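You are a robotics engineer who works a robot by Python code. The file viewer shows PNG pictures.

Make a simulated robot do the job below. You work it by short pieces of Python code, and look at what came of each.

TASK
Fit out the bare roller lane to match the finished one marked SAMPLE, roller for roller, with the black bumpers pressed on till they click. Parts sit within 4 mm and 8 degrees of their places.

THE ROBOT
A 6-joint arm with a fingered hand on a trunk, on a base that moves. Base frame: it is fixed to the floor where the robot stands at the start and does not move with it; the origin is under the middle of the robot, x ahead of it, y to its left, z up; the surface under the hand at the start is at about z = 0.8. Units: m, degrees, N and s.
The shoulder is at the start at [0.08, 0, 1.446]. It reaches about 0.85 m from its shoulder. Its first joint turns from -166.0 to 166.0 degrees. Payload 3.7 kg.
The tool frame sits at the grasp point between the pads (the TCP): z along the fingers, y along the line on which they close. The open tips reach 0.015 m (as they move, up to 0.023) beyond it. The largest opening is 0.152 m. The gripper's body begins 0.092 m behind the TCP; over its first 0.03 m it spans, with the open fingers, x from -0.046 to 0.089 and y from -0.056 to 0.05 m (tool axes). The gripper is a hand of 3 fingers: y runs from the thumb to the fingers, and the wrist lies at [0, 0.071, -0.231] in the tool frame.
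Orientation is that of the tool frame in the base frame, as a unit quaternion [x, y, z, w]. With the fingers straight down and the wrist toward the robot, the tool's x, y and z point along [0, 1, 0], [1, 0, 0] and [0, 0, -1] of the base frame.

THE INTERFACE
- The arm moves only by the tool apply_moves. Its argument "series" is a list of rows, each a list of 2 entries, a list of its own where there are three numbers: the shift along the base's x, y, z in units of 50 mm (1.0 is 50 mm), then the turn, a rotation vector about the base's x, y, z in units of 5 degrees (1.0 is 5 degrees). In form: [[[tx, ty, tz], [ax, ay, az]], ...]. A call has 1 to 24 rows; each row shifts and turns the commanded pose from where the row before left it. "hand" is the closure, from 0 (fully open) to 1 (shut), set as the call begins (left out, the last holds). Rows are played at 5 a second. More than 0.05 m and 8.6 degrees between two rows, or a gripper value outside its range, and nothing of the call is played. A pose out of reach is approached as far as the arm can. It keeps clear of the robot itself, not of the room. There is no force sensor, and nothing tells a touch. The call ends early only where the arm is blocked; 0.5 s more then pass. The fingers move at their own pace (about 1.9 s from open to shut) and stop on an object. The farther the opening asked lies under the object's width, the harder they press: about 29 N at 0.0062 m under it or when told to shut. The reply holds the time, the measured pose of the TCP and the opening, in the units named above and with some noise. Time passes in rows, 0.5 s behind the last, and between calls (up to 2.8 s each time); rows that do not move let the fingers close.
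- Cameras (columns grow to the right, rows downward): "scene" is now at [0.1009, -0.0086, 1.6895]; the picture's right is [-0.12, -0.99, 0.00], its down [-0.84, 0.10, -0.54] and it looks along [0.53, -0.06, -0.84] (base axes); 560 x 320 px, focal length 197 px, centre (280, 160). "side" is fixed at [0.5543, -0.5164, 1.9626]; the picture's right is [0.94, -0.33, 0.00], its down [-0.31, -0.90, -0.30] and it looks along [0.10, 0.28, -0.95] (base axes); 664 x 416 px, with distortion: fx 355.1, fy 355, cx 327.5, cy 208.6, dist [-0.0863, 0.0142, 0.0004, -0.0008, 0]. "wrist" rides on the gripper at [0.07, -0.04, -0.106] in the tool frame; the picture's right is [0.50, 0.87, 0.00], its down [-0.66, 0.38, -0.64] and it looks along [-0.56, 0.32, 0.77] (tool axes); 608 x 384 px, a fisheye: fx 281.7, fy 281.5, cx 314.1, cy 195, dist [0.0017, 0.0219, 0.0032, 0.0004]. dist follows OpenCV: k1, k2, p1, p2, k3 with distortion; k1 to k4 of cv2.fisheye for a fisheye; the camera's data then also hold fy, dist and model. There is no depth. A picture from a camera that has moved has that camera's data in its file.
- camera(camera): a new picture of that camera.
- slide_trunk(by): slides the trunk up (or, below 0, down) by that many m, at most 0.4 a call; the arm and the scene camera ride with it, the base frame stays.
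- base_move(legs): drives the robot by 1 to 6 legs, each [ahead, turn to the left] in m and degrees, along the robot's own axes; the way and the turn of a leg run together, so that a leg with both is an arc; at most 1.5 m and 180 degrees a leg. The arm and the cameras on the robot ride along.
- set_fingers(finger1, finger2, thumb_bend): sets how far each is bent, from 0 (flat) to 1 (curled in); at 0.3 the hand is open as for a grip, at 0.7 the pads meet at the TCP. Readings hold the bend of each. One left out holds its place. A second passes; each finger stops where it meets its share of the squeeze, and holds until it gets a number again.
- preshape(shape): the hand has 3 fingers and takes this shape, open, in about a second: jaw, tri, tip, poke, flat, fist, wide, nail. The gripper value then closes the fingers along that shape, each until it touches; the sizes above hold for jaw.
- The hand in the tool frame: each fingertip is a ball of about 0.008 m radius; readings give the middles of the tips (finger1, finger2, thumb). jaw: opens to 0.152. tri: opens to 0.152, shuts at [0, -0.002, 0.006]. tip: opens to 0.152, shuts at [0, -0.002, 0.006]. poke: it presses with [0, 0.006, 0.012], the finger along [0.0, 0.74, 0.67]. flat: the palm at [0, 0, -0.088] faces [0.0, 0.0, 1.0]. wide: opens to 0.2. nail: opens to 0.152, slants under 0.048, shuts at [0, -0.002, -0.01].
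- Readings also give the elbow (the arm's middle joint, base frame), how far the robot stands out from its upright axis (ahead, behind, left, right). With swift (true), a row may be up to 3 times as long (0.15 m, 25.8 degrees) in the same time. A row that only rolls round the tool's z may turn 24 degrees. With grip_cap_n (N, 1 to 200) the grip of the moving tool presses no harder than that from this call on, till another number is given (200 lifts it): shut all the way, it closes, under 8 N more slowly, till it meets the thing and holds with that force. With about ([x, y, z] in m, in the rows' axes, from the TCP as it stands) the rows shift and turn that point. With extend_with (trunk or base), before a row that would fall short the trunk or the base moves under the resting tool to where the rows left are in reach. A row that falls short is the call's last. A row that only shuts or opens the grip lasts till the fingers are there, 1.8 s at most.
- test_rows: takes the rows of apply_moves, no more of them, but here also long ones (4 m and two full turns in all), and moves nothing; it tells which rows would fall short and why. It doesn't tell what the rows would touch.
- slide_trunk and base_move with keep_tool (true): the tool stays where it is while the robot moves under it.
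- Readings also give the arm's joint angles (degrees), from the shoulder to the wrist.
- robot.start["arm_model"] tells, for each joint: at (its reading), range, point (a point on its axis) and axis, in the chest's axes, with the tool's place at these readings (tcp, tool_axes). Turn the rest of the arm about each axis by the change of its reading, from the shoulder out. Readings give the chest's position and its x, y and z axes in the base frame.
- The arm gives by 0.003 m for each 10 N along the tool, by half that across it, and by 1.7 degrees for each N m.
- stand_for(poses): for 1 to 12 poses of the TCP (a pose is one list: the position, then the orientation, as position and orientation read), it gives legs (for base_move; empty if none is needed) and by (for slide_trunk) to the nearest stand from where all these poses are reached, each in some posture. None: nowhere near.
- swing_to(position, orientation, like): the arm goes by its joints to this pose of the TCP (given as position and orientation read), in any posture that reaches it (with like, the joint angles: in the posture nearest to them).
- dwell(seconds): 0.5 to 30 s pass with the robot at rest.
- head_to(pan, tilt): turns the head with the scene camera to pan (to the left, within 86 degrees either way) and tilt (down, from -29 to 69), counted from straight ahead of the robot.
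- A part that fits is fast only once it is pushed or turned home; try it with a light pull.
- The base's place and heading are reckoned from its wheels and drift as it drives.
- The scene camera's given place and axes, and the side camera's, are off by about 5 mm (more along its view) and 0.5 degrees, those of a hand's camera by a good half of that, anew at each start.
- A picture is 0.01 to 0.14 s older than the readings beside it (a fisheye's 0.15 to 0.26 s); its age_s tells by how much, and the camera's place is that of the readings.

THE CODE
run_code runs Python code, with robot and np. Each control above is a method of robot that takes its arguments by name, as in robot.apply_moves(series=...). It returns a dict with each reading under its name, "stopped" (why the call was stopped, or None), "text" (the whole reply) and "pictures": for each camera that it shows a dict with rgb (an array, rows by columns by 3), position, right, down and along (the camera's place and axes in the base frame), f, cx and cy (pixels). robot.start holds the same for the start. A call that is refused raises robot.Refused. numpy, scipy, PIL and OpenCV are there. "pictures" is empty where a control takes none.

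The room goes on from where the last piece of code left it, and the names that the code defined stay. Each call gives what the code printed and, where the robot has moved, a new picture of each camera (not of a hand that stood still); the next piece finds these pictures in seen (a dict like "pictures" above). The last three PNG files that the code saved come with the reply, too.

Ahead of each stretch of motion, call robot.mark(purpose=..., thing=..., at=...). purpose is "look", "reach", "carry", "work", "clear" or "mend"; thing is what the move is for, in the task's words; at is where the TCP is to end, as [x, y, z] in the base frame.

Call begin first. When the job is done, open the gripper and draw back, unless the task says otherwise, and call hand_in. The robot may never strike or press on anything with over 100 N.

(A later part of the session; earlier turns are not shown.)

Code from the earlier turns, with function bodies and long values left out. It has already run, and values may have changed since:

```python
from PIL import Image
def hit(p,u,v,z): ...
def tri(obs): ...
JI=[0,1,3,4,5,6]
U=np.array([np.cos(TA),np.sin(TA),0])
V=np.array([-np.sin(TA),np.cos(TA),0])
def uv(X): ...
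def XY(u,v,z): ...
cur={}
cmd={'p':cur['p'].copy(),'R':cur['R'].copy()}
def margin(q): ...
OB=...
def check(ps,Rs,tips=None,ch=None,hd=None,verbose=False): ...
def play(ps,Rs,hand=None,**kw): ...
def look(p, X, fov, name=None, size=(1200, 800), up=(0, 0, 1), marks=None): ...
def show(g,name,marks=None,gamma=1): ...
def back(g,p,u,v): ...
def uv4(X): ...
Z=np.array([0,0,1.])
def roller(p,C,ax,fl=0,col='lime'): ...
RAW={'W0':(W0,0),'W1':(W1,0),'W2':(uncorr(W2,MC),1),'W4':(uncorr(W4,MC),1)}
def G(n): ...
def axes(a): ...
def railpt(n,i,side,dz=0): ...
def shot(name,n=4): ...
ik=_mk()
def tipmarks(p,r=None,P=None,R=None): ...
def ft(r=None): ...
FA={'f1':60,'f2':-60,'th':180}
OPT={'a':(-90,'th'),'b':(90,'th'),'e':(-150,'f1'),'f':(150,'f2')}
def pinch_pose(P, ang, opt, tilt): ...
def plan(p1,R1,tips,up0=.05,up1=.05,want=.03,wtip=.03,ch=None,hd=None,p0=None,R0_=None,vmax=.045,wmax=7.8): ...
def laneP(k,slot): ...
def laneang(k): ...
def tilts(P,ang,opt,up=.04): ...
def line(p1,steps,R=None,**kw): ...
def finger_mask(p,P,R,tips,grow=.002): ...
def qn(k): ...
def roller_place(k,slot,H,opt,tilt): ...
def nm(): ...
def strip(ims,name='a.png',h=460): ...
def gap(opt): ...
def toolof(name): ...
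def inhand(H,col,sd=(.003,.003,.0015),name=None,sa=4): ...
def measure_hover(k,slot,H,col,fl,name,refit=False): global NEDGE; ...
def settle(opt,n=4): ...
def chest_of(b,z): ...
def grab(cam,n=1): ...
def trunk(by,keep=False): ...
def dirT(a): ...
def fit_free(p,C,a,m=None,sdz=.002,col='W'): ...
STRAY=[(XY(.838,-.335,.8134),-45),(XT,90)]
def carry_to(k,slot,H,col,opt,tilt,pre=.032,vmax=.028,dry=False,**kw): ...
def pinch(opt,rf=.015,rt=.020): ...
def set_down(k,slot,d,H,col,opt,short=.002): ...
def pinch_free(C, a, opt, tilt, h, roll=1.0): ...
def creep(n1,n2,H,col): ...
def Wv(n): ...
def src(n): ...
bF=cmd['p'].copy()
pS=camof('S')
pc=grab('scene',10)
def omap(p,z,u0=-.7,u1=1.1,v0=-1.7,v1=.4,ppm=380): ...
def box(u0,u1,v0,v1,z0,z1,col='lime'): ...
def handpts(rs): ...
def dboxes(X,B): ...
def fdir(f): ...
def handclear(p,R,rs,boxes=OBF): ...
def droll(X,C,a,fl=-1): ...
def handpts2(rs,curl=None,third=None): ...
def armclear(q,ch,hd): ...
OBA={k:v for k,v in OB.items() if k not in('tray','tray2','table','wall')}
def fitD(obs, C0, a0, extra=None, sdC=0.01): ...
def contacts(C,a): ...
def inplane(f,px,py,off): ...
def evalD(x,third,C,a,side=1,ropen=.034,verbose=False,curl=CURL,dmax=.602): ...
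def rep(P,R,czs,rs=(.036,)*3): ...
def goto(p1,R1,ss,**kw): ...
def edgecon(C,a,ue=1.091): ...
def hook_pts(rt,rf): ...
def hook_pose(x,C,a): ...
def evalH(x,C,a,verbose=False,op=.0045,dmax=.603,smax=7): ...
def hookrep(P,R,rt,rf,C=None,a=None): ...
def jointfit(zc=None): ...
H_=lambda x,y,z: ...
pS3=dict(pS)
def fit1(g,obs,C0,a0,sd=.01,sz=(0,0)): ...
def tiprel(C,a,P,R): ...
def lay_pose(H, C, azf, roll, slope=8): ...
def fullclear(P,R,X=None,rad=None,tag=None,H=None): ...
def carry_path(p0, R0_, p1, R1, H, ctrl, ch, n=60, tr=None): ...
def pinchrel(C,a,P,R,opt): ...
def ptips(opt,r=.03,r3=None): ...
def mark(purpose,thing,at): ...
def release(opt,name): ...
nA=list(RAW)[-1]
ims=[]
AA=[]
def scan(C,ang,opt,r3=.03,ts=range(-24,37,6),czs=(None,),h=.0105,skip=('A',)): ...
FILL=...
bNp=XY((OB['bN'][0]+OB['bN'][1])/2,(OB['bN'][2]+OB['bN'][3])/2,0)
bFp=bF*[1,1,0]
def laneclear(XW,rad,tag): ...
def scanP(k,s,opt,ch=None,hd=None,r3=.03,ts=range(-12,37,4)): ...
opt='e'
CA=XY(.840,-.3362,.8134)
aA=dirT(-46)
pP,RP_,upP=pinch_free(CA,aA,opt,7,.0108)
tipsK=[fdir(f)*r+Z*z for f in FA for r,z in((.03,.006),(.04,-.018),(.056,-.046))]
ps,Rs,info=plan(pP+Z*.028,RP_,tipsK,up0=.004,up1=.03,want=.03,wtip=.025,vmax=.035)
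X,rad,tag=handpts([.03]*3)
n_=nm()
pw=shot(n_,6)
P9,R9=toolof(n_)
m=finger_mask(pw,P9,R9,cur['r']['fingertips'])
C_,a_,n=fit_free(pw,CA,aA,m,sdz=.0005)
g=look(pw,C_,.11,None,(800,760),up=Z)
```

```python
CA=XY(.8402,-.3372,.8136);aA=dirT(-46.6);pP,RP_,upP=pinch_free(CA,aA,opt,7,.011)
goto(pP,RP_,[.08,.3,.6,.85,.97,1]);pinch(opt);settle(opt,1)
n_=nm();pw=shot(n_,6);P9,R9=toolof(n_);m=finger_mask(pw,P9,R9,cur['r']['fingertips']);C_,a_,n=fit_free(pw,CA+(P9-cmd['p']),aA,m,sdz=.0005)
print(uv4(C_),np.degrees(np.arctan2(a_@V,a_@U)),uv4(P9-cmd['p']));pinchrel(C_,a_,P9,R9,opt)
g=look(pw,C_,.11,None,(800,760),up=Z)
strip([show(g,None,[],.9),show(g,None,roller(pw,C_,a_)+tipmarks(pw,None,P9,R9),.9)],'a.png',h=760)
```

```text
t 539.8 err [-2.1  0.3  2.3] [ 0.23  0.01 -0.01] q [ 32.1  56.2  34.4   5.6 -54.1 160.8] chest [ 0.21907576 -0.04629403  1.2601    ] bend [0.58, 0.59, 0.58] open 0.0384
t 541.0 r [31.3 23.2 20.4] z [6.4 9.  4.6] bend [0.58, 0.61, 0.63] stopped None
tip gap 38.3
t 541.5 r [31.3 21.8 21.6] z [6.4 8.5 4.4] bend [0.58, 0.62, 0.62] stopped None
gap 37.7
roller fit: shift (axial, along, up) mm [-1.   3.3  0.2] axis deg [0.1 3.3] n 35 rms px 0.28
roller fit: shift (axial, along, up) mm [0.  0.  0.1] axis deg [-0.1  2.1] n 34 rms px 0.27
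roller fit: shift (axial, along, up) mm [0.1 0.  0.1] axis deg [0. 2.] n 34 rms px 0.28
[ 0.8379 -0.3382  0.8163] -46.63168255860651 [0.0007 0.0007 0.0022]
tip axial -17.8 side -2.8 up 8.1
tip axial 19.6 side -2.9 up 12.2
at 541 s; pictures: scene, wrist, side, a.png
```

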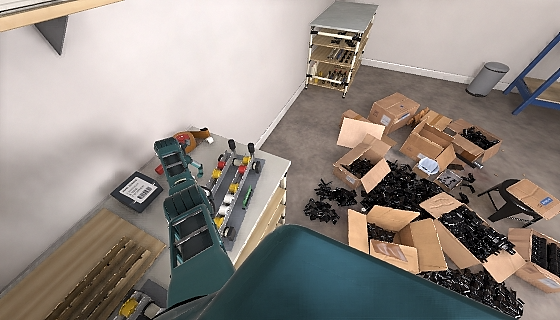

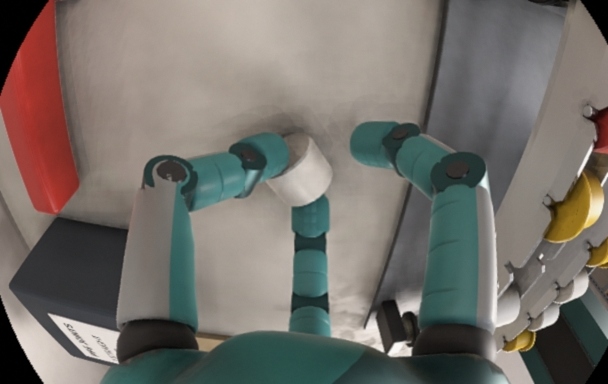

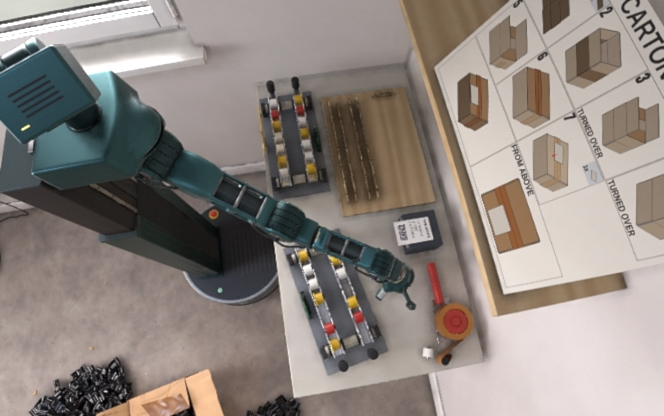

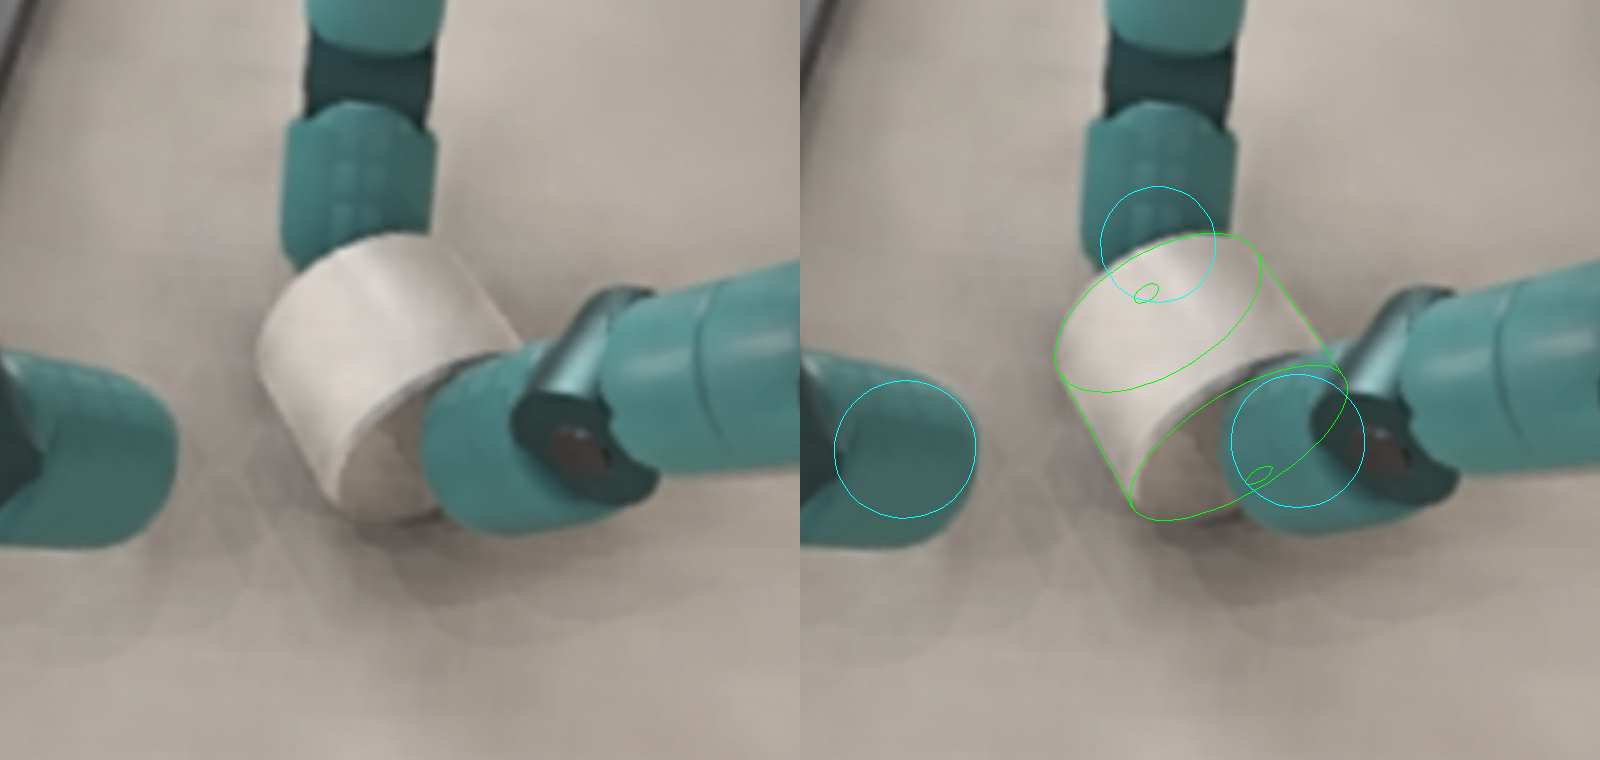

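```python
H0=(R9.T@(C_-P9),R9.T@a_);n0=n_
pF,RF=roller_place(1,4,H0,opt,22);mark('mend','white roller, to far slot 4',pF)
line(cmd['p']+Z*.025,[.04,.16,.42,.72,.93,1]);ft();print(gap(opt))
H1,n,im=inhand(H0,'W',sd=(.002,.002,.001),sa=3);n_=list(RAW)[-1];P9,R9=toolof(n_);print(H0,H1,n,'creep px',creep(n0,n_,H0,'W'));pinchrel(P9+R9@H1[0],R9@H1[1],P9,R9,opt);im.save('a.png')
carry_to(1,4,H1,'W',opt,23,pre=.02,wtip=.022,vmax=.024,dry=True)
```

```text
t 542.9 err [-0.4 -0.1  0.4] [ 0.14 -0.05  0.16] q [ 32.   55.6  40.9   5.2 -60.  161.5] chest [ 0.21757457 -0.04610318  1.2597    ] bend [0.58, 0.62, 0.64] open 0.031
t 542.9 r [31.3 21.8 22.1] z [6.4 9.  7. ] bend [0.58, 0.62, 0.64] stopped None
37.945355447010904
roller fit: shift (axial, along, up) mm [ 1.6  0.4 -0.2] axis deg [-0.1 -0.2] n 10 rms px 0.23
roller fit: shift (axial, along, up) mm [ 0.1  0.1 -0. ] axis deg [-0.3  0. ] n 10 rms px 0.28
(array([-0.00846958, -0.00386705,  0.01687846]), array([ 5.01019255e-01, -8.65436115e-01,  1.91668931e-04])) (array([-0.00728831, -0.00508402,  0.01713252]), array([ 0.49378645, -0.8695795 ,  0.00253573])) 10 creep px [-0.638 -1.72 ]
tip axial -19.6 side -3.2 up 7.8
tip axial 18.3 side -3.4 up 9.8
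{'arm': 0.075, 'tip': 0.028, 'margin': 4.6, 'zmax': 0.948, 'q': [41.0, 35.0, 100.0, 28.0, -110.0, 107.0]}
[ 0.8379 -0.3404  0.8471] tilt 7 axis -0 [ 32.  56.  42.   5. -61. 162.]
[ 0.8374 -0.3404  0.8639] tilt 7 axis -0 [ 32.  56.  45.   5. -65. 162.]
[ 0.8243 -0.3389  0.8812] tilt 9 axis -1 [ 32.  54.  53.   7. -72. 156.]
[ 0.8079 -0.3381  0.8904] tilt 11 axis -0 [ 33.  51.  62.  10. -79. 149.]
[ 0.7953 -0.338   0.898 ] tilt 12 axis 2 [ 34.  47.  71.  13. -83. 142.]
[ 0.7856 -0.3382  0.9061] tilt 14 axis 4 [ 35.  44.  78.  17. -87. 135.]
[ 0.7756 -0.3381  0.9148] tilt 17 axis 7 [ 36.  41.  85.  20. -90. 129.]
[ 0.762  -0.3376  0.923 ] tilt 20 axis 8 [ 37.  39.  92.  23. -94. 122.]
[ 0.7427 -0.337   0.9283] tilt 22 axis 6 [  39.   37.   96.   26. -100.  116.]
[ 0.7192 -0.3365  0.9281] tilt 23 axis 3 [  40.   36.  100.   28. -107.  111.]
[ 0.7031 -0.3363  0.9208] tilt 23 axis 0 [  41.   35.  101.   28. -110.  107.]
[ 0.7011 -0.3363  0.9108] tilt 23 axis -0 [  41.   34.  100.   28. -109.  106.]
[ 0.7011 -0.3363  0.9046] tilt 23 axis -0 [  41.   34.  100.   28. -108.  106.]
at 543 s; pictures: scene, wrist, side, a.png
```

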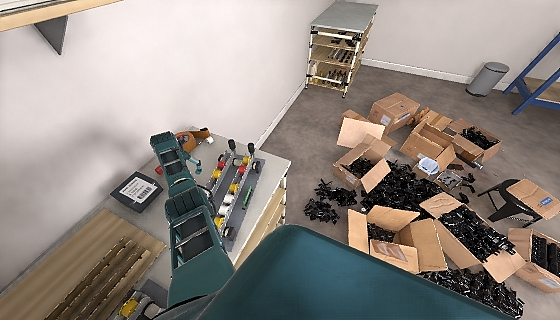

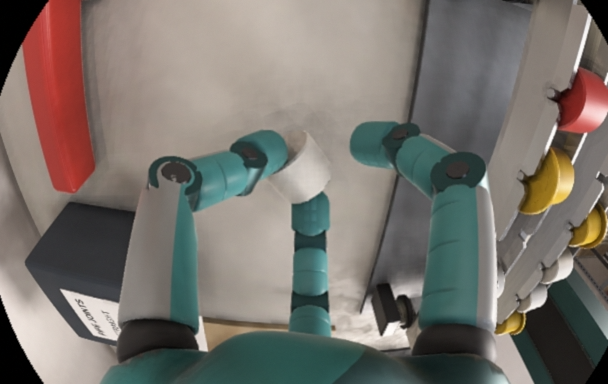

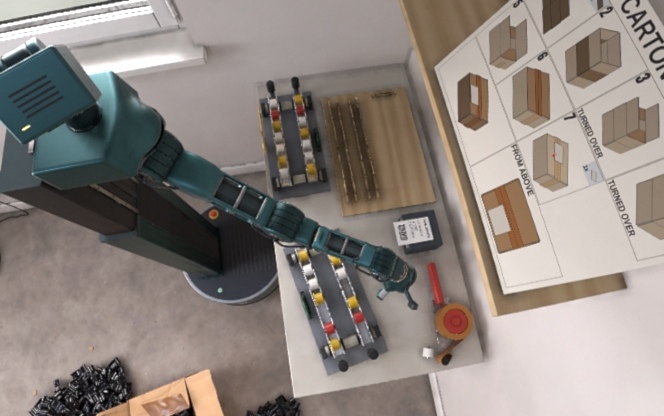

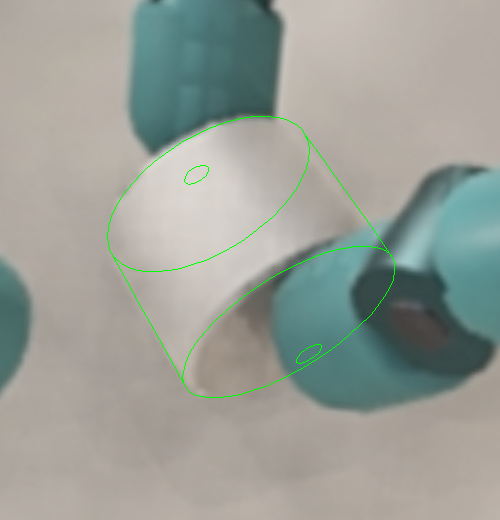

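```python
d,H2,im=carry_to(1,4,H1,'W',opt,23,pre=.02,wtip=.022,vmax=.022);print(gap(opt))
H3,n,im2=inhand(H1,'W',name=list(RAW)[-1],sd=(.002,.002,.001),sa=3);print(H3,n)
d,H2,im1=measure_hover(1,4,H3,'W',0,nm());strip([im1,im2],'a.png',h=600)
P9,R9=toolof(list(RAW)[-1]);pinchrel(P9+R9@H3[0],R9@H3[1],P9,R9,opt)
```

```text
{'arm': 0.075, 'tip': 0.028, 'margin': 4.6, 'zmax': 0.948, 'q': [41.0, 35.0, 100.0, 28.0, -110.0, 107.0]}
t 545.8 err [-1.   0.9  0.9] [0.13 0.06 0.02] q [  41.6   33.6  100.1   27.7 -108.8  105.7] chest [ 0.21767457 -0.04610257  1.2597    ] bend [0.58, 0.62, 0.64] open 0.031
t 545.8 r [31.3 21.8 22.1] z [6.4 9.  7. ] bend [0.58, 0.62, 0.64] stopped None
roller fit: shift (axial, along, up) mm [-0.6  0.1 -0.3] axis deg [-2.2  0.4] n 45 rms px 0.36
rail in view: dn 1.2 (score 80) ds -0.8 (score 48) n 215
to go: along -1.7 across 0.9 down 28.9; axis yaw -0.1 tilt 0.1
37.945355447010904
roller fit: shift (axial, along, up) mm [-0.7  0.1 -0.5] axis deg [-2.2  0.6] n 45 rms px 0.35
roller fit: shift (axial, along, up) mm [-0.1  0.  -0.2] axis deg [-0.2  0.4] n 45 rms px 0.34
(array([-0.00785079, -0.00444366,  0.01786837]), array([ 0.4655734 , -0.88454045, -0.02880289])) 45
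roller fit: shift (axial, along, up) mm [-0.1 -0.  -0.1] axis deg [0.1 0.2] n 45 rms px 0.33
rail in view: dn 1.2 (score 83) ds -0.8 (score 50) n 215
to go: along -1.5 across 1.7 down 28.2; axis yaw 2.3 tilt 1.0
tip axial -18.4 side -6.1 up 7.6
tip axial 19.5 side -5.3 up 9.0
at 546 s; pictures: scene, wrist, side, a.png
```

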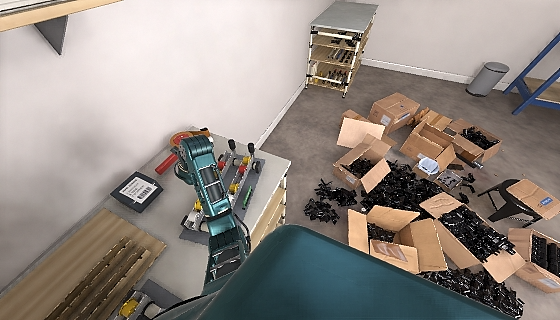

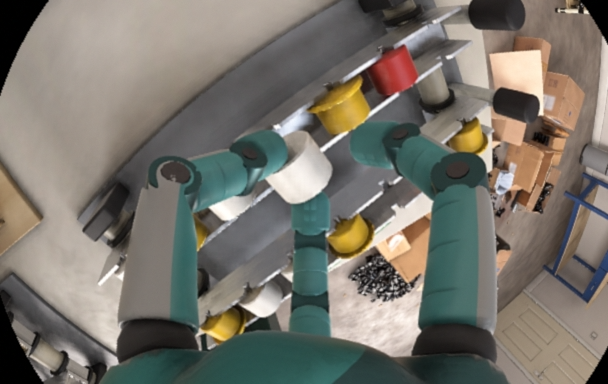

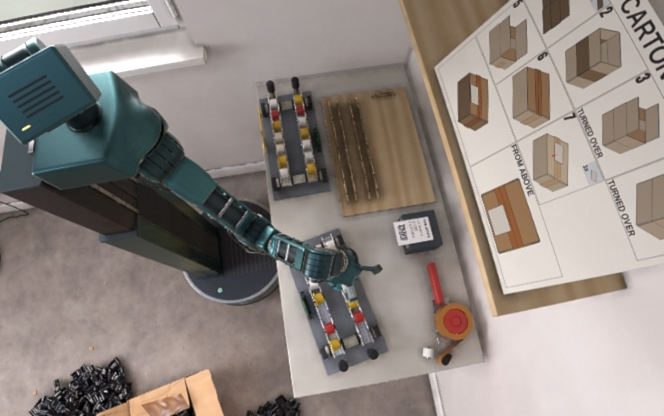

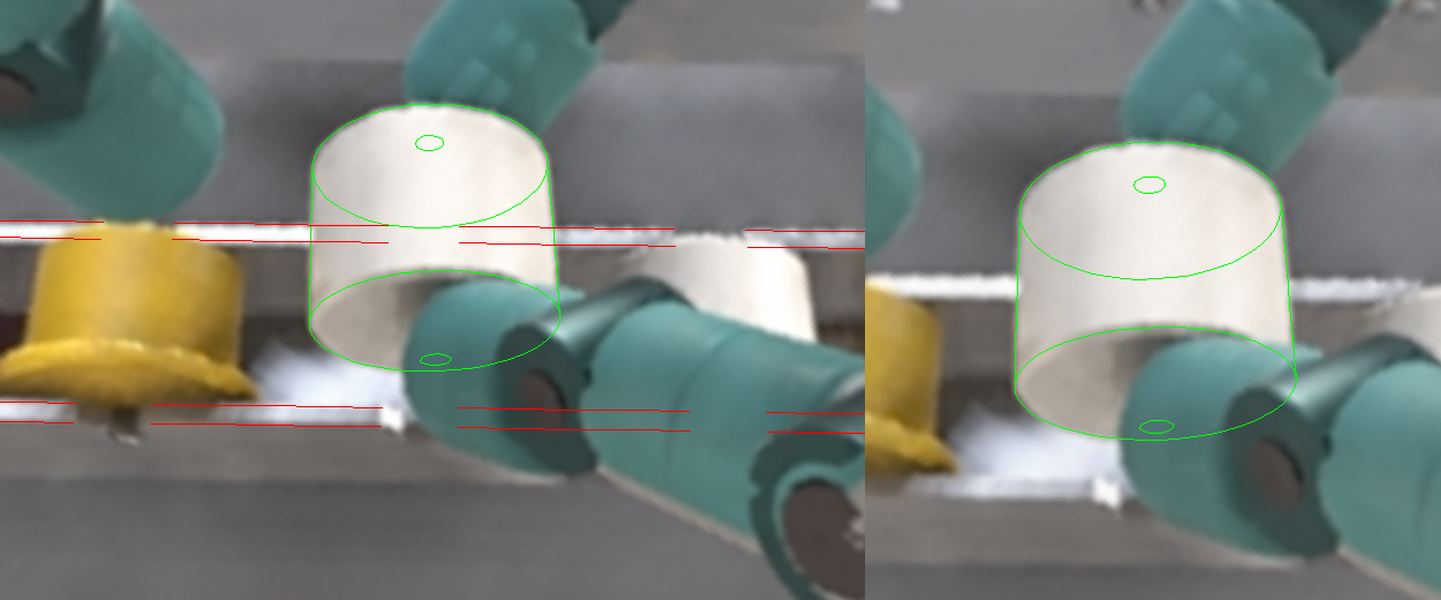

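```python
ok_,im=set_down(1,4,d,H2,'W',opt,.005);im.save('a.png');print(ok_)
```

```text
t 547.7 err [-0.7  0.8  4.4] [-0.4   0.18  0.14] q [  40.8   32.1   97.6   25.2 -104.9  105. ] chest [ 0.21737458 -0.0461044   1.2598    ] bend [0.58, 0.63, 0.64] open 0.0306
t 547.7 r [31.3 20.3 22.6] z [6.4 7.6 8.2] bend [0.58, 0.63, 0.64] stopped None
roller fit: shift (axial, along, up) mm [ 0.4  1.  -0. ] axis deg [-0.5 -0. ] n 35 rms px 0.46
stands 4.2 above aim
t 549.2 r [31.3 32.4 30.1] z [6.4 7.5 5.8] bend [0.58, 0.57, 0.58] stopped None
True
at 549 s; pictures: scene, wrist, side, a.png
```

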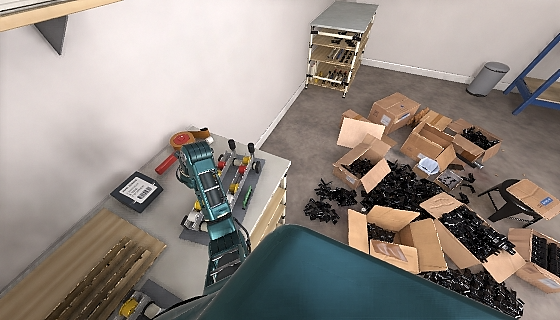

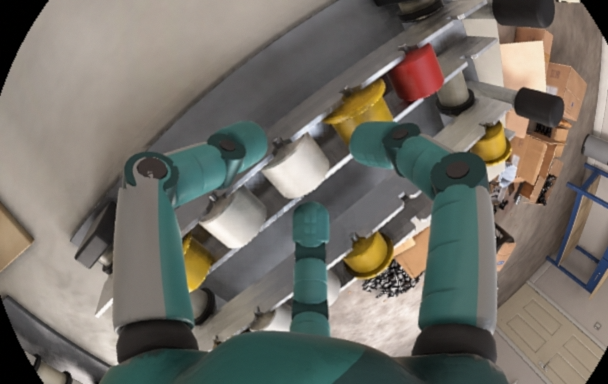

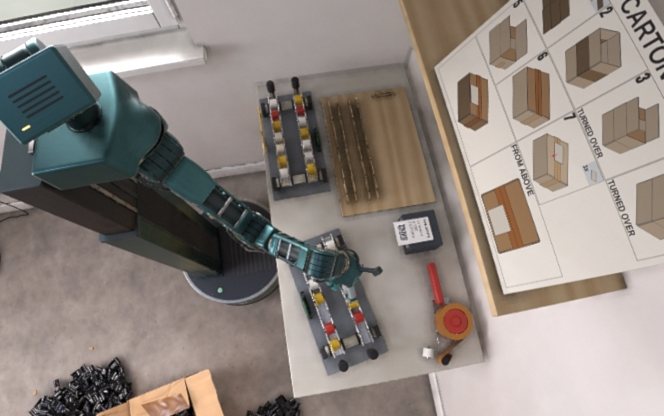

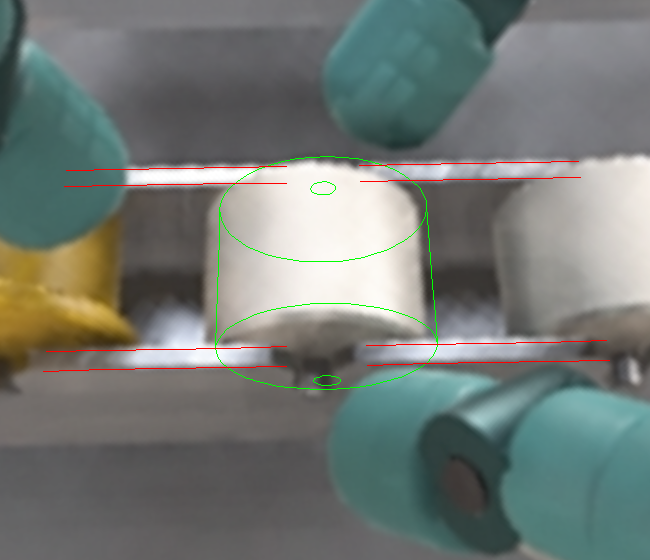

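```python
FILL[(1,4)]='W'
pS3['rgb']=grab('side',12)['rgb'];CB=XY(.918,-.571,.8134);c0=XY(.95,-.56,.83)
pwB=Wv('aBF2');gB1=look(pwB,c0,.2,None,(800,800),up=Z);gB2=look(pS3,c0,.2,None,(800,800),up=U)
strip([show(gB1,None,[],.9),show(gB2,None,[],.9)],'a.png',h=800)
C_,a_,n=fit_free(pwB,CB,dirT(77),sdz=.0005);print(uv4(C_),np.degrees(np.arctan2(a_@V,a_@U)))
```

```text
roller fit: shift (axial, along, up) mm [ 2.8 -0.  -0. ] axis deg [ 6.3 -1.7] n 66 rms px 0.23
roller fit: shift (axial, along, up) mm [2.5 0.6 0. ] axis deg [-4.8 11.2] n 75 rms px 1.24
roller fit: shift (axial, along, up) mm [ 0.2 -0.6 -0. ] axis deg [-2.7 11. ] n 73 rms px 1.13
[ 0.9195 -0.5657  0.8134] 78.22718678805525
at 549 s; pictures: a.png
```

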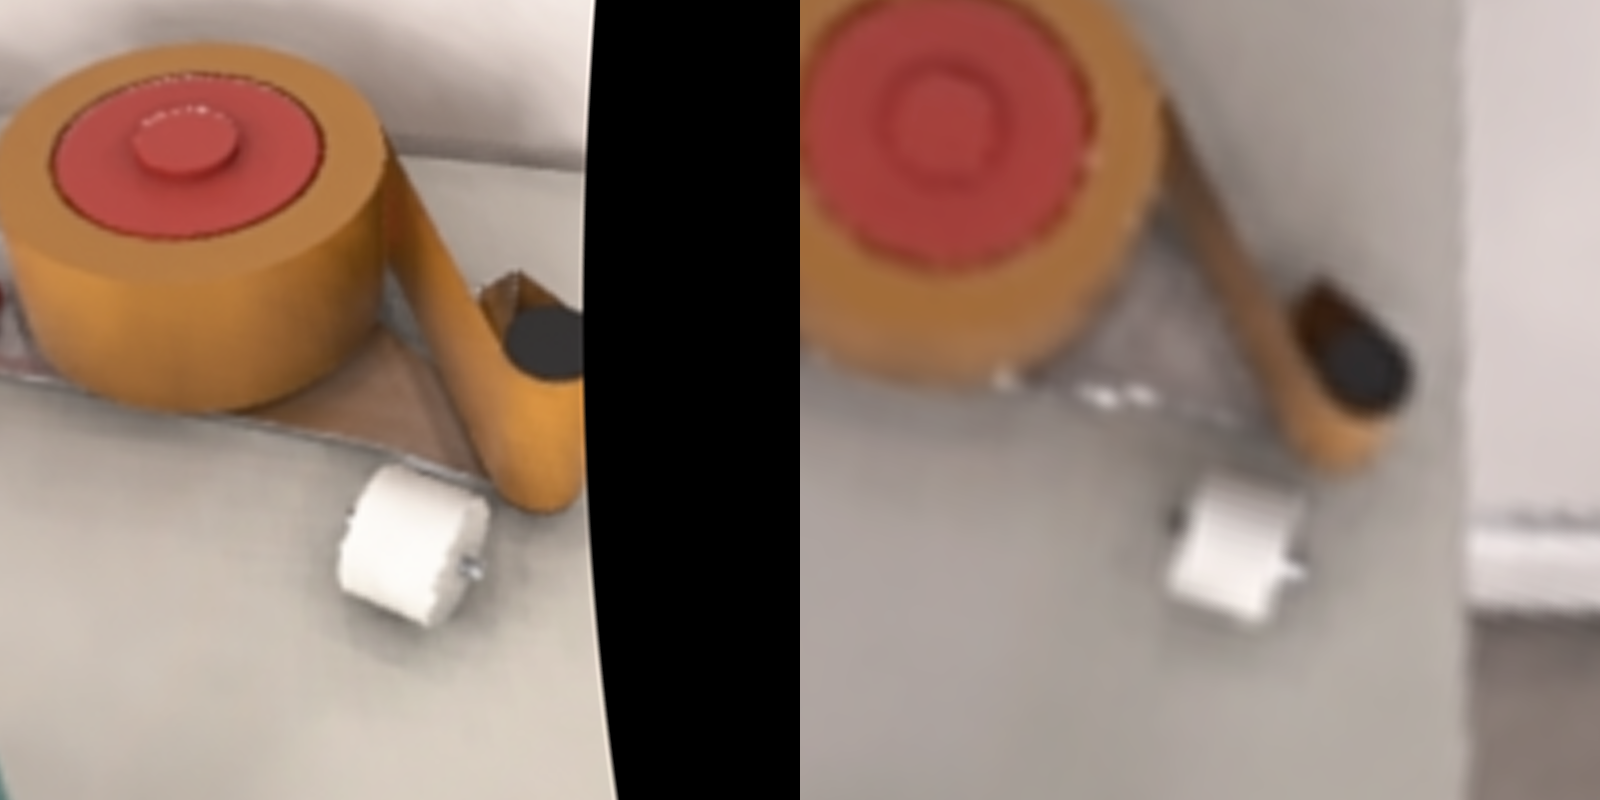

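```python
for k,(a_,b_) in {'front top':((548,343),(562,373)),'hub':((186,142),(140,120)),'pin':((476,571),(495,572))}.items():
    X_,e=tri([(pwB,*back(gB1,pwB,*a_)),(pS3,*back(gB2,pS3,*b_))]);print(k,uv4(X_),e)
hb=lambda x,y,z:uv4(hit(pwB,*back(gB1,pwB,x,y),z))
print('front foot',hb(543,512,.80),'plate',hb(400,455,.80),hb(240,415,.80),'roll foot',hb(190,410,.80),'roll top near',hb(190,282,.855),'disc',hb(505,340,.855),hb(548,380,.855),'pins',hb(476,571,.8134),hb(352,520,.8134))
```

```text
front top [ 0.951  -0.5959  0.8549] [array([-0.1, -1.2]), array([-0.2, -0.4])]
hub [ 1.0121 -0.4919  0.8559] [array([-0.1, -0.2]), array([-0.1, -0.1])]
pin [ 0.9087 -0.5847  0.8202] [array([-0.1, -0.5]), array([-0.1, -0.2])]
front foot [ 0.9435 -0.5987  0.8   ] plate [ 0.957  -0.5589  0.8   ] [ 0.9647 -0.5127  0.8   ] roll foot [ 0.9644 -0.4985  0.8   ] roll top near [ 0.9584 -0.5069  0.855 ] disc [ 0.95   -0.5848  0.855 ] [ 0.9386 -0.5957  0.855 ] pins [ 0.9131 -0.5839  0.8134] [ 0.9236 -0.552   0.8134]
at 549 s; pictures: none, as the robot has not moved
```

```python
def dvcyl(X,u,v,r,top): return np.hypot(np.maximum(np.hypot(X@U-u,X@V-v)-r,0),np.maximum(X[:,2]-top,0))
def dispclear(XW,rad,tag):
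    o=[]
    D_=[dvcyl(XW,.952,-.597,.0125,.856),dvcyl(XW,1.013,-.493,.057,.856)]+[dvcyl(XW,.948+.082*s,-.586+.041*s,.002,.855) for s in np.linspace(0,1,10)]
    D_=np.min(D_,0)-rad;T_=XW[:,2]-.797-rad
    return min((round(float(D_.min()*1e3),1),str(tag[D_.argmin()]),'disp'),(round(float(T_.min()*1e3),1),str(tag[T_.argmin()]),'table'))
CB=XY(.9185,-.568,.8134);angB=75
OBA['tape']=(.94,1.08,-.62,-.29,.79,.857)
for opt_ in 'aef':
  for an in(angB,angB-180):
    for r3 in(.03,.022):
        X,rad,tag=handpts([r3 if f==OPT[opt_][1] else .03 for f in FA])
        print(opt_,an,'psi',(OPT[opt_][0]+an)%360,r3,[(t,)+dispclear(pinch_pose(CB+Z*.011,an,opt_,t)[0]+X@pinch_pose(CB+Z*.011,an,opt_,t)[1].T,rad,tag)[:2] for t in(-18,-12,-6,0,12,24,32)])
```

```text
a 75 psi 345 0.03 [(-18, 6.6, 'th'), (-12, 10.8, 'th'), (-6, 13.7, 'f2'), (0, 11.7, 'f2'), (12, 6.7, 'f1'), (24, -1.8, 'f1'), (32, -7.7, 'f1')]
a 75 psi 345 0.022 [(-18, 9.1, 'th'), (-12, 12.5, 'th'), (-6, 13.7, 'f2'), (0, 11.7, 'f2'), (12, 6.7, 'f1'), (24, -1.8, 'f1'), (32, -7.7, 'f1')]
a -105 psi 165 0.03 [(-18, -7.7, 'th'), (-12, -7.7, 'th'), (-6, -7.7, 'th'), (0, -8.2, 'th'), (12, -7.7, 'th'), (24, -6.5, 'th'), (32, -3.6, 'th')]
a -105 psi 165 0.022 [(-18, -8.4, 'th'), (-12, -8.7, 'th'), (-6, -8.6, 'th'), (0, -8.7, 'th'), (12, -8.8, 'th'), (24, -1.7, 'th'), (32, 0.3, 'th')]
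e 75 psi 285 0.03 [(-18, -7.0, 'f1'), (-12, -7.1, 'f1'), (-6, -7.1, 'f1'), (0, -7.6, 'f1'), (12, -8.2, 'f1'), (24, -8.0, 'f1'), (32, -4.5, 'f1')]
e 75 psi 285 0.022 [(-18, -8.1, 'f1'), (-12, -8.1, 'f1'), (-6, -8.6, 'f1'), (0, -8.7, 'f1'), (12, -9.3, 'f1'), (24, -3.8, 'f1'), (32, -0.5, 'f1')]
e -105 psi 105 0.03 [(-18, 6.6, 'f1'), (-12, 10.8, 'f1'), (-6, 14.1, 'th'), (0, 11.7, 'th'), (12, 6.7, 'th'), (24, -1.8, 'f2'), (32, -7.7, 'f2')]
e -105 psi 105 0.022 [(-18, 9.1, 'f1'), (-12, 12.5, 'f1'), (-6, 14.1, 'th'), (0, 11.7, 'th'), (12, 6.7, 'th'), (24, -1.8, 'f2'), (32, -7.7, 'f2')]
f 75 psi 225 0.03 [(-18, 6.6, 'f2'), (-12, 10.8, 'f2'), (-6, 13.7, 'f1'), (0, 11.7, 'f1'), (12, 5.0, 'th'), (24, -3.4, 'th'), (32, -9.2, 'th')]
f 75 psi 225 0.022 [(-18, 9.1, 'f2'), (-12, 12.5, 'f2'), (-6, 13.7, 'f1'), (0, 11.7, 'f1'), (12, 5.0, 'th'), (24, -3.4, 'th'), (32, -9.2, 'th')]
f -105 psi 45 0.03 [(-18, -7.0, 'f2'), (-12, -7.1, 'f2'), (-6, -7.1, 'f2'), (0, -7.6, 'f2'), (12, -8.2, 'f2'), (24, -8.0, 'f2'), (32, -4.5, 'f2')]
f -105 psi 45 0.022 [(-18, -8.1, 'f2'), (-12, -8.1, 'f2'), (-6, -8.6, 'f2'), (0, -8.7, 'f2'), (12, -9.3, 'f2'), (24, -3.8, 'f2'), (32, -0.5, 'f2')]
at 549 s; pictures: none, as the robot has not moved
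```

```python
OPT['g']=(30,'f1');OPT['h']=(-30,'f2')
Xs_,rs_,ts_=handpts([.03]*3)
for vs in(-.35,-.42,-.5,-.56):
    print('stand v',vs)
    for cz in(1.22,1.28,1.33,1.38,1.43,1.48):
        ch,hd=chest_of((.2248,vs,0),cz);o=[]
        for opt_ in 'gf':
            for t in(-12,-6,0):
                p_,R_=pinch_pose(CB+Z*.011,angB,opt_,t);q,d=ik(p_,R_,ch,hd)
                if q is not None and d<.6 and margin(q)>3 and armclear(q,ch,hd)[0]>.01: o.append((opt_,t,round(q[6])))
        print('  ',cz,'pick',o,'| place',{o_:[(x[0],x[2]) for x in scanP(1,1,o_,ch,hd)] for o_ in 'gf'})
```

```text
stand v -0.35
   1.22 pick [('g', -12, -111), ('f', -12, 100)] | place {'g': [], 'f': []}
   1.28 pick [] | place {'g': [], 'f': [(36, -170)]}
   1.33 pick [] | place {'g': [], 'f': []}
   1.38 pick [] | place {'g': [], 'f': []}
   1.43 pick [] | place {'g': [], 'f': []}
   1.48 pick [] | place {'g': [], 'f': []}
stand v -0.42
   1.22 pick [('g', -12, -108), ('g', -6, -108), ('f', -12, 111), ('f', -6, 112)] | place {'g': [], 'f': []}
   1.28 pick [('g', -12, -99), ('f', -12, 103)] | place {'g': [], 'f': [(20, -164), (24, -163), (28, -163), (32, -162), (36, -162)]}
   1.33 pick [] | place {'g': [], 'f': [(20, -166), (24, -166), (28, -166), (32, -166), (36, -166)]}
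   1.38 pick [] | place {'g': [], 'f': [(20, -168), (24, -169), (28, -170)]}
   1.43 pick [] | place {'g': [], 'f': []}
   1.48 pick [] | place {'g': [], 'f': []}
stand v -0.5
   1.22 pick [('g', -12, -102), ('g', -6, -103), ('f', -12, 121), ('f', -6, 122), ('f', 0, 122)] | place {'g': [], 'f': []}
   1.28 pick [('g', -12, -93), ('f', -12, 114), ('f', -6, 115)] | place {'g': [], 'f': [(20, -155), (24, -154), (28, -154), (32, -153), (36, -153)]}
   1.33 pick [('f', -12, 105)] | place {'g': [], 'f': [(20, -156), (24, -156), (28, -156), (32, -156), (36, -156)]}
   1.38 pick [] | place {'g': [], 'f': [(20, -157), (24, -158), (28, -159), (32, -160), (36, -160)]}
   1.43 pick [] | place {'g': [], 'f': [(20, -158), (24, -160), (28, -162), (32, -163), (36, -165)]}
   1.48 pick [] | place {'g': [], 'f': [(20, -160), (24, -162), (28, -165), (32, -168)]}
stand v -0.56
   1.22 pick [('g', -12, -97), ('g', -6, -97), ('f', -12, 127), ('f', -6, 129), ('f', 0, 129)] | place {'g': [], 'f': []}
   1.28 pick [('g', -12, -87), ('f', -12, 121), ('f', -6, 122), ('f', 0, 121)] | place {'g': [], 'f': [(20, -148), (24, -148), (28, -147), (32, -146), (36, -146)]}
   1.33 pick [('f', -12, 114), ('f', -6, 113)] | place {'g': [], 'f': [(20, -148), (24, -148), (28, -148), (32, -149), (36, -149)]}
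   1.38 pick [] | place {'g': [], 'f': [(20, -149), (24, -149), (28, -150), (32, -151), (36, -152)]}
   1.43 pick [] | place {'g': [], 'f': [(20, -149), (24, -150), (28, -152), (32, -154), (36, -156)]}
   1.48 pick [] | place {'g': [], 'f': [(20, -149), (24, -152), (28, -155), (32, -158), (36, -161)]}
at 549 s; pictures: none, as the robot has not moved
```

```python
for vs in(-.42,-.56):
  for cz in(1.38,1.43,1.48):
    ch,hd=chest_of((.2248,vs,0),cz)
    for t in(12,20,28,36):
        p_,R_=pinch_pose(laneP(1,1),laneang(1),'g',t);q,d=ik(p_,R_,ch,hd);q2,d2=ik(p_+Z*.035,R_,ch,hd)
        print(vs,cz,t,round(d,3),None if q is None else q[JI].round(),None if q2 is None else q2[5].round(),laneclear(p_+Xs_@R_.T,rs_,ts_))
```

```text
-0.42 1.38 12 0.545 [   5.   34.   66.  -23. -129.  -60.] -136.0 (-0.9, 'f1', 'f2')
-0.42 1.38 20 0.556 [   9.   37.   61.  -17. -128.  -63.] -135.0 (4.8, 'f1', 'f2')
-0.42 1.38 28 0.57 [  12.   40.   54.  -11. -127.  -66.] -134.0 (10.5, 'f1', 'f2')
-0.42 1.38 36 0.587 [  15.   44.   43.   -5. -123.  -69.] -131.0 (16.1, 'f1', 'f2')
-0.42 1.43 12 0.57 [   5.   35.   54.  -20. -119.  -55.] -126.0 (-0.9, 'f1', 'f2')
-0.42 1.43 20 0.58 [   9.   38.   48.  -15. -117.  -59.] -125.0 (4.8, 'f1', 'f2')
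-0.42 1.43 28 0.594 [  12.   42.   37.   -9. -113.  -63.] -123.0 (10.5, 'f1', 'f2')
-0.42 1.43 36 0.612 None -118.0 (16.1, 'f1', 'f2')
-0.42 1.48 12 0.597 [   5.   39.   34.  -18. -104.  -50.] -115.0 (-0.9, 'f1', 'f2')
-0.42 1.48 20 0.607 None -113.0 (4.8, 'f1', 'f2')
-0.42 1.48 28 0.621 None -107.0 (10.5, 'f1', 'f2')
-0.42 1.48 36 0.639 None None (16.1, 'f1', 'f2')
-0.56 1.38 12 0.552 [ -11.   36.   63.  -12. -133.  -39.] -140.0 (-0.9, 'f1', 'f2')
-0.56 1.38 20 0.554 [  -8.   36.   62.   -6. -132.  -42.] -139.0 (4.8, 'f1', 'f2')
-0.56 1.38 28 0.561 [  -4.   37.   59.    0. -130.  -46.] -138.0 (10.5, 'f1', 'f2')
-0.56 1.38 36 0.571 [  -0.   38.   54.    6. -128.  -50.] -136.0 (16.1, 'f1', 'f2')
-0.56 1.43 12 0.576 [ -11.   37.   50.  -10. -121.  -36.] -130.0 (-0.9, 'f1', 'f2')
-0.56 1.43 20 0.579 [  -8.   37.   49.   -5. -120.  -41.] -129.0 (4.8, 'f1', 'f2')
-0.56 1.43 28 0.585 [  -4.   39.   45.    0. -118.  -46.] -127.0 (10.5, 'f1', 'f2')
-0.56 1.43 36 0.596 [  -0.   42.   36.    5. -113.  -51.] -124.0 (16.1, 'f1', 'f2')
-0.56 1.48 12 0.604 [ -11.   44.   26.   -9. -103.  -33.] -117.0 (-0.9, 'f1', 'f2')
-0.56 1.48 20 0.606 [  -8.   46.   20.   -4. -100.  -39.] -116.0 (4.8, 'f1', 'f2')
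-0.56 1.48 28 0.613 None -113.0 (10.5, 'f1', 'f2')
-0.56 1.48 36 0.624 None -106.0 (16.1, 'f1', 'f2')
at 549 s; pictures: none, as the robot has not moved
```

```python
OBB={k:v for k,v in OBA.items() if k not in('tape','table')}
for opt_ in 'be':
    for r3 in(.010,.014):
        X,rad,tag=handpts([r3 if f==OPT[opt_][1] else .03 for f in FA]);k3=tag==OPT[opt_][1];o=[]
        for t in(24,28,32,36,40):
            p_,R_=pinch_pose(CB+Z*.011,angB,opt_,t);XW=p_+X@R_.T;o.append((t,dispclear(XW,rad,tag)[:2],round(float((droll(XW[k3],CB,dirT(angB),0)-rad[k3]).min()*1e3),1),laneclear(XW,rad,tag)[0]))
        print(opt_,r3,o)
for vs in(-.35,-.42,-.5):
    print('stand v',vs)
    for cz in(1.24,1.28,1.31,1.34,1.38):
        ch,hd=chest_of((.2248,vs,0),cz);o=[]
        for opt_ in 'be':
            for t in(28,32,36,40):
                p_,R_=pinch_pose(CB+Z*.011,angB,opt_,t);q,d=ik(p_,R_,ch,hd)
                if q is not None and d<.6 and margin(q)>3 and armclear(q,ch,hd)[0]>.005: o.append((opt_,t,round(q[6])))
        print('  ',cz,'pick',o,'| place',{o_:[(x[0],x[2]) for x in scanP(1,1,o_,ch,hd,r3=.011,ts=range(20,41,4))] for o_ in 'be'})
```

```text
b 0.01 [(24, (1.2, 'th'), 3.4, 46.0), (28, (3.3, 'th'), 3.9, 32.9), (32, (5.1, 'th'), 4.4, 19.9), (36, (7.2, 'th'), 4.9, 7.4), (40, (9.1, 'th'), 5.3, -4.8)]
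b 0.014 [(24, (-0.0, 'th'), 7.1, 46.0), (28, (1.6, 'th'), 7.7, 32.9), (32, (3.6, 'th'), 8.2, 19.9), (36, (5.2, 'th'), 8.7, 7.4), (40, (6.8, 'th'), 9.1, -4.8)]
e 0.01 [(24, (1.0, 'f1'), 3.4, 77.2), (28, (3.1, 'f1'), 3.9, 68.8), (32, (5.1, 'f1'), 4.4, 60.9), (36, (7.1, 'f1'), 4.9, 50.9), (40, (9.0, 'f1'), 5.3, 40.1)]
e 0.014 [(24, (-0.4, 'f1'), 7.1, 77.2), (28, (1.0, 'f1'), 7.7, 68.8), (32, (2.9, 'f1'), 8.2, 60.9), (36, (4.7, 'f1'), 8.7, 50.9), (40, (6.5, 'f1'), 9.1, 40.1)]
stand v -0.35
   1.24 pick [('b', 32, 168), ('b', 36, 166), ('e', 36, 37), ('e', 40, 37)] | place {'b': [(20, -130), (24, -129), (28, -127), (32, -125), (36, -123), (40, -120)], 'e': [(40, 120)]}
   1.28 pick [('b', 28, 166), ('b', 32, 164), ('b', 36, 159), ('e', 40, 30)] | place {'b': [(20, -124), (24, -122), (28, -120), (32, -118), (36, -115), (40, -112)], 'e': [(20, 126), (24, 125), (28, 124), (32, 123), (36, 122), (40, 121)]}
   1.31 pick [('b', 28, 162), ('b', 32, 156), ('b', 36, 146)] | place {'b': [(20, -119), (24, -117), (28, -114), (32, -112), (36, -109), (40, -106)], 'e': [(20, 124), (24, 123), (28, 123), (32, 122), (36, 122), (40, 122)]}
   1.34 pick [('b', 28, 148), ('b', 32, 132), ('b', 36, 95)] | place {'b': [(20, -114), (24, -111), (28, -109), (32, -106), (36, -103), (40, -100)], 'e': [(20, 122), (24, 122), (28, 122), (32, 122), (36, 122), (40, 122)]}
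   1.38 pick [] | place {'b': [(20, -107), (24, -104), (28, -101), (32, -98), (36, -95), (40, -92)], 'e': [(20, 120), (24, 120), (28, 121), (32, 121), (36, 122), (40, 123)]}
stand v -0.42
   1.24 pick [('e', 28, 48), ('e', 32, 49), ('e', 36, 48), ('e', 40, 47)] | place {'b': [(20, -126), (24, -125), (28, -123), (32, -121), (36, -120), (40, -117)], 'e': [(40, 128)]}
   1.28 pick [('e', 32, 43), ('e', 36, 43), ('e', 40, 42)] | place {'b': [(20, -119), (24, -117), (28, -116), (32, -114), (36, -112), (40, -109)], 'e': [(20, 134), (24, 133), (28, 132), (32, 131), (36, 130), (40, 130)]}
   1.31 pick [('e', 36, 38), ('e', 40, 37)] | place {'b': [(20, -114), (24, -112), (28, -110), (32, -108), (36, -106), (40, -103)], 'e': [(20, 133), (24, 132), (28, 132), (32, 131), (36, 131), (40, 131)]}
   1.34 pick [('b', 36, -159), ('e', 40, 31)] | place {'b': [(20, -108), (24, -106), (28, -104), (32, -102), (36, -99), (40, -97)], 'e': [(20, 132), (24, 132), (28, 132), (32, 132), (36, 132), (40, 133)]}
   1.38 pick [('b', 28, -126), ('b', 32, -31)] | place {'b': [(20, -101), (24, -99), (28, -96), (32, -94), (36, -91), (40, -88)], 'e': [(20, 130), (24, 131), (28, 131), (32, 132), (36, 133), (40, 135)]}
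stand v -0.5
   1.24 pick [('b', 28, -163), ('b', 32, -161), ('e', 28, 59), ('e', 32, 58), ('e', 36, 57), ('e', 40, 56)] | place {'b': [(36, -115), (40, -113)], 'e': [(40, 137)]}
   1.28 pick [('b', 28, -159), ('b', 32, -155), ('b', 36, -149), ('e', 28, 54), ('e', 32, 54), ('e', 36, 53), ('e', 40, 52)] | place {'b': [(32, -108), (36, -106), (40, -105)], 'e': [(20, 143), (24, 142), (28, 141), (32, 141), (36, 140), (40, 140)]}
   1.31 pick [('b', 28, -154), ('b', 32, -148), ('b', 36, -139), ('e', 28, 49), ('e', 32, 50), ('e', 36, 49), ('e', 40, 48)] | place {'b': [(28, -104), (32, -102), (36, -100), (40, -98)], 'e': [(20, 143), (24, 142), (28, 142), (32, 142), (36, 142), (40, 142)]}
   1.34 pick [('b', 28, -145), ('b', 32, -136), ('b', 36, -119), ('e', 36, 44), ('e', 40, 43)] | place {'b': [(20, -101), (24, -100), (28, -98), (32, -96), (36, -94), (40, -91)], 'e': [(20, 142), (24, 142), (28, 143), (32, 143), (36, 143), (40, 144)]}
   1.38 pick [('b', 28, -115), ('b', 32, -91), ('b', 36, -65)] | place {'b': [(20, -94), (24, -92), (28, -89), (32, -87), (36, -84), (40, -81)], 'e': [(20, 142), (24, 143), (28, 143), (32, 144), (36, 146), (40, 147)]}
at 549 s; pictures: none, as the robot has not moved
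```

```python
c0=XY(-.1,-.75,.1);pc2=grab('scene',8)
gF1=look(pwB,c0,.9,None,(600,600),up=Z);gF2=look(pc,c0,.9,None,(600,600),up=Z);gF3=look(pS3,c0,.9,None,(600,600),up=U)
strip([show(x,None,[],.9) for x in(gF1,gF2,gF3)],'a.png',h=600)
```

```text
at 549 s; pictures: a.png
```

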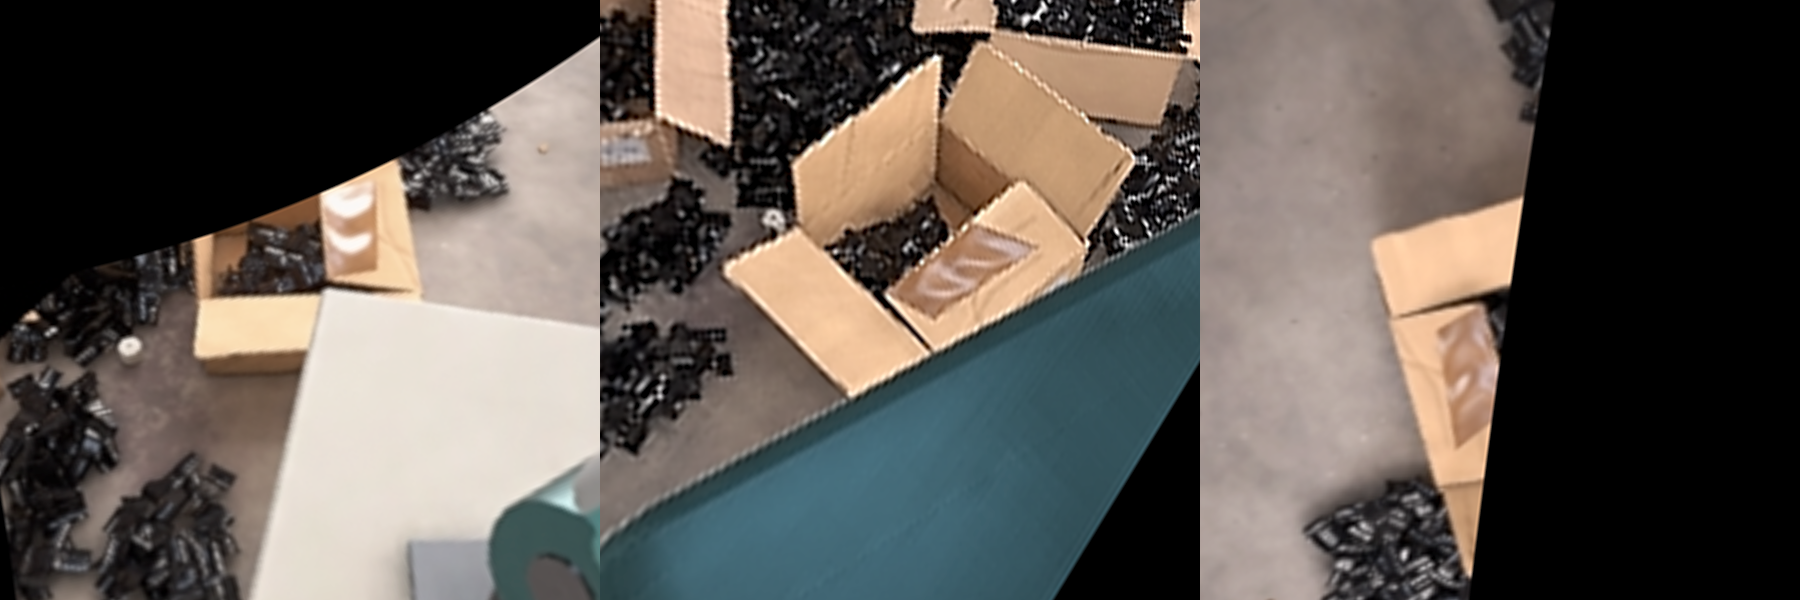

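```python
W_=lambda x,y:(pwB,*back(gF1,pwB,x,y));C2_=lambda x,y:(pc,*back(gF2,pc,x-600,y));S_=lambda x,y:(pS3,*back(gF3,pS3,x-1200,y))
for k,ob in {'flap outer far':[W_(194,358),C2_(723,266)],'flap hinge far':[W_(198,300),C2_(803,228)],'inner flap tip':[W_(325,282),C2_(888,293),S_(1484,304)],'near corner':[W_(420,295),S_(1391,317)],'near corner 2':[W_(397,160),C2_(1087,243),S_(1436,482)],'inner tip 2':[W_(320,192),C2_(1022,181)]}.items():
    X_,e=tri(ob);print(k,uv(X_),e)
print('flap outer near',[uv(hit(*S_(1372,240),z)) for z in(.15,.2,.25)],'foot far',uv(hit(*W_(205,372),0)))
pcs=grab('scene',1)
im=omap(pwB,.02,-.5,.7,-1.3,-.1,700);im.save('a.png')
```

```text
flap outer far [ 0.126 -0.845  0.235] [array([ 2.1, -1. ]), array([-0.8,  0.8])]
flap hinge far [-0.012 -0.881  0.178] [array([ 1.6, -0.7]), array([-0.7,  0.7])]
inner flap tip [-0.061 -0.711  0.2  ] [array([ 2. , -0.2]), array([-0.5,  1.1]), array([0.9, 0.3])]
near corner [-0.092 -0.578  0.158] [array([ 0.5, -0.5]), array([ 0.1, -0.6])]
near corner 2 [-0.349 -0.642  0.192] [array([1.5, 0.2]), array([-1.3,  1.3]), array([-0. ,  1.1])]
inner tip 2 [-0.333 -0.782  0.143] [array([ 7.8, -2. ]), array([-4.3,  3.6])]
flap outer near [array([ 0.023, -0.558,  0.15 ]), array([ 0.04 , -0.554,  0.2  ]), array([ 0.056, -0.55 ,  0.25 ])] foot far [-0.014 -0.883  0.   ]
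at 549 s; pictures: a.png
```

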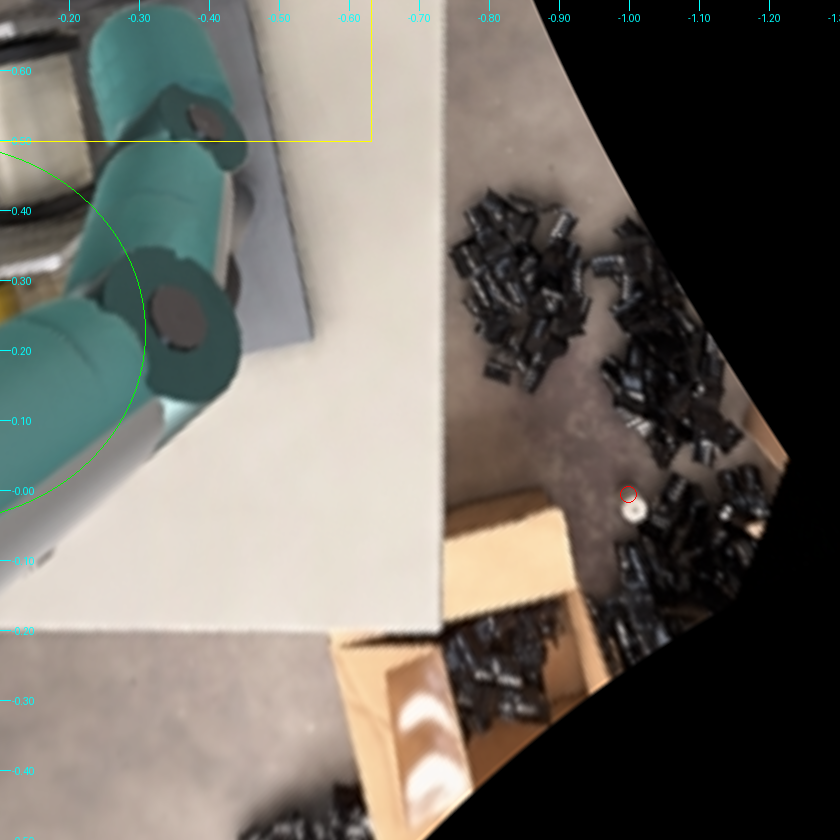

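```python
p0=dict(pS);p0['rgb']=RAW['S'][0]['rgb']
a_=Image.fromarray(p0['rgb'][150:370,60:340]).resize((840,660),Image.BICUBIC);b_=Image.fromarray(pS3['rgb'][150:370,60:340]).resize((840,660),Image.BICUBIC)
strip([a_,b_],'a.png',h=660);print(robot.start['robot x, y, heading'],cur['r']['robot x, y, heading'],robot.start['stands out'],cur['r']['stands out'])
```

```text
[-0.0002, 0.0018, -0.0] [0.2237, -0.0435, -10.1] [0.658, 0.268, 0.304, 0.304] [0.573, 0.268, 0.304, 0.384]
at 549 s; pictures: a.png
```

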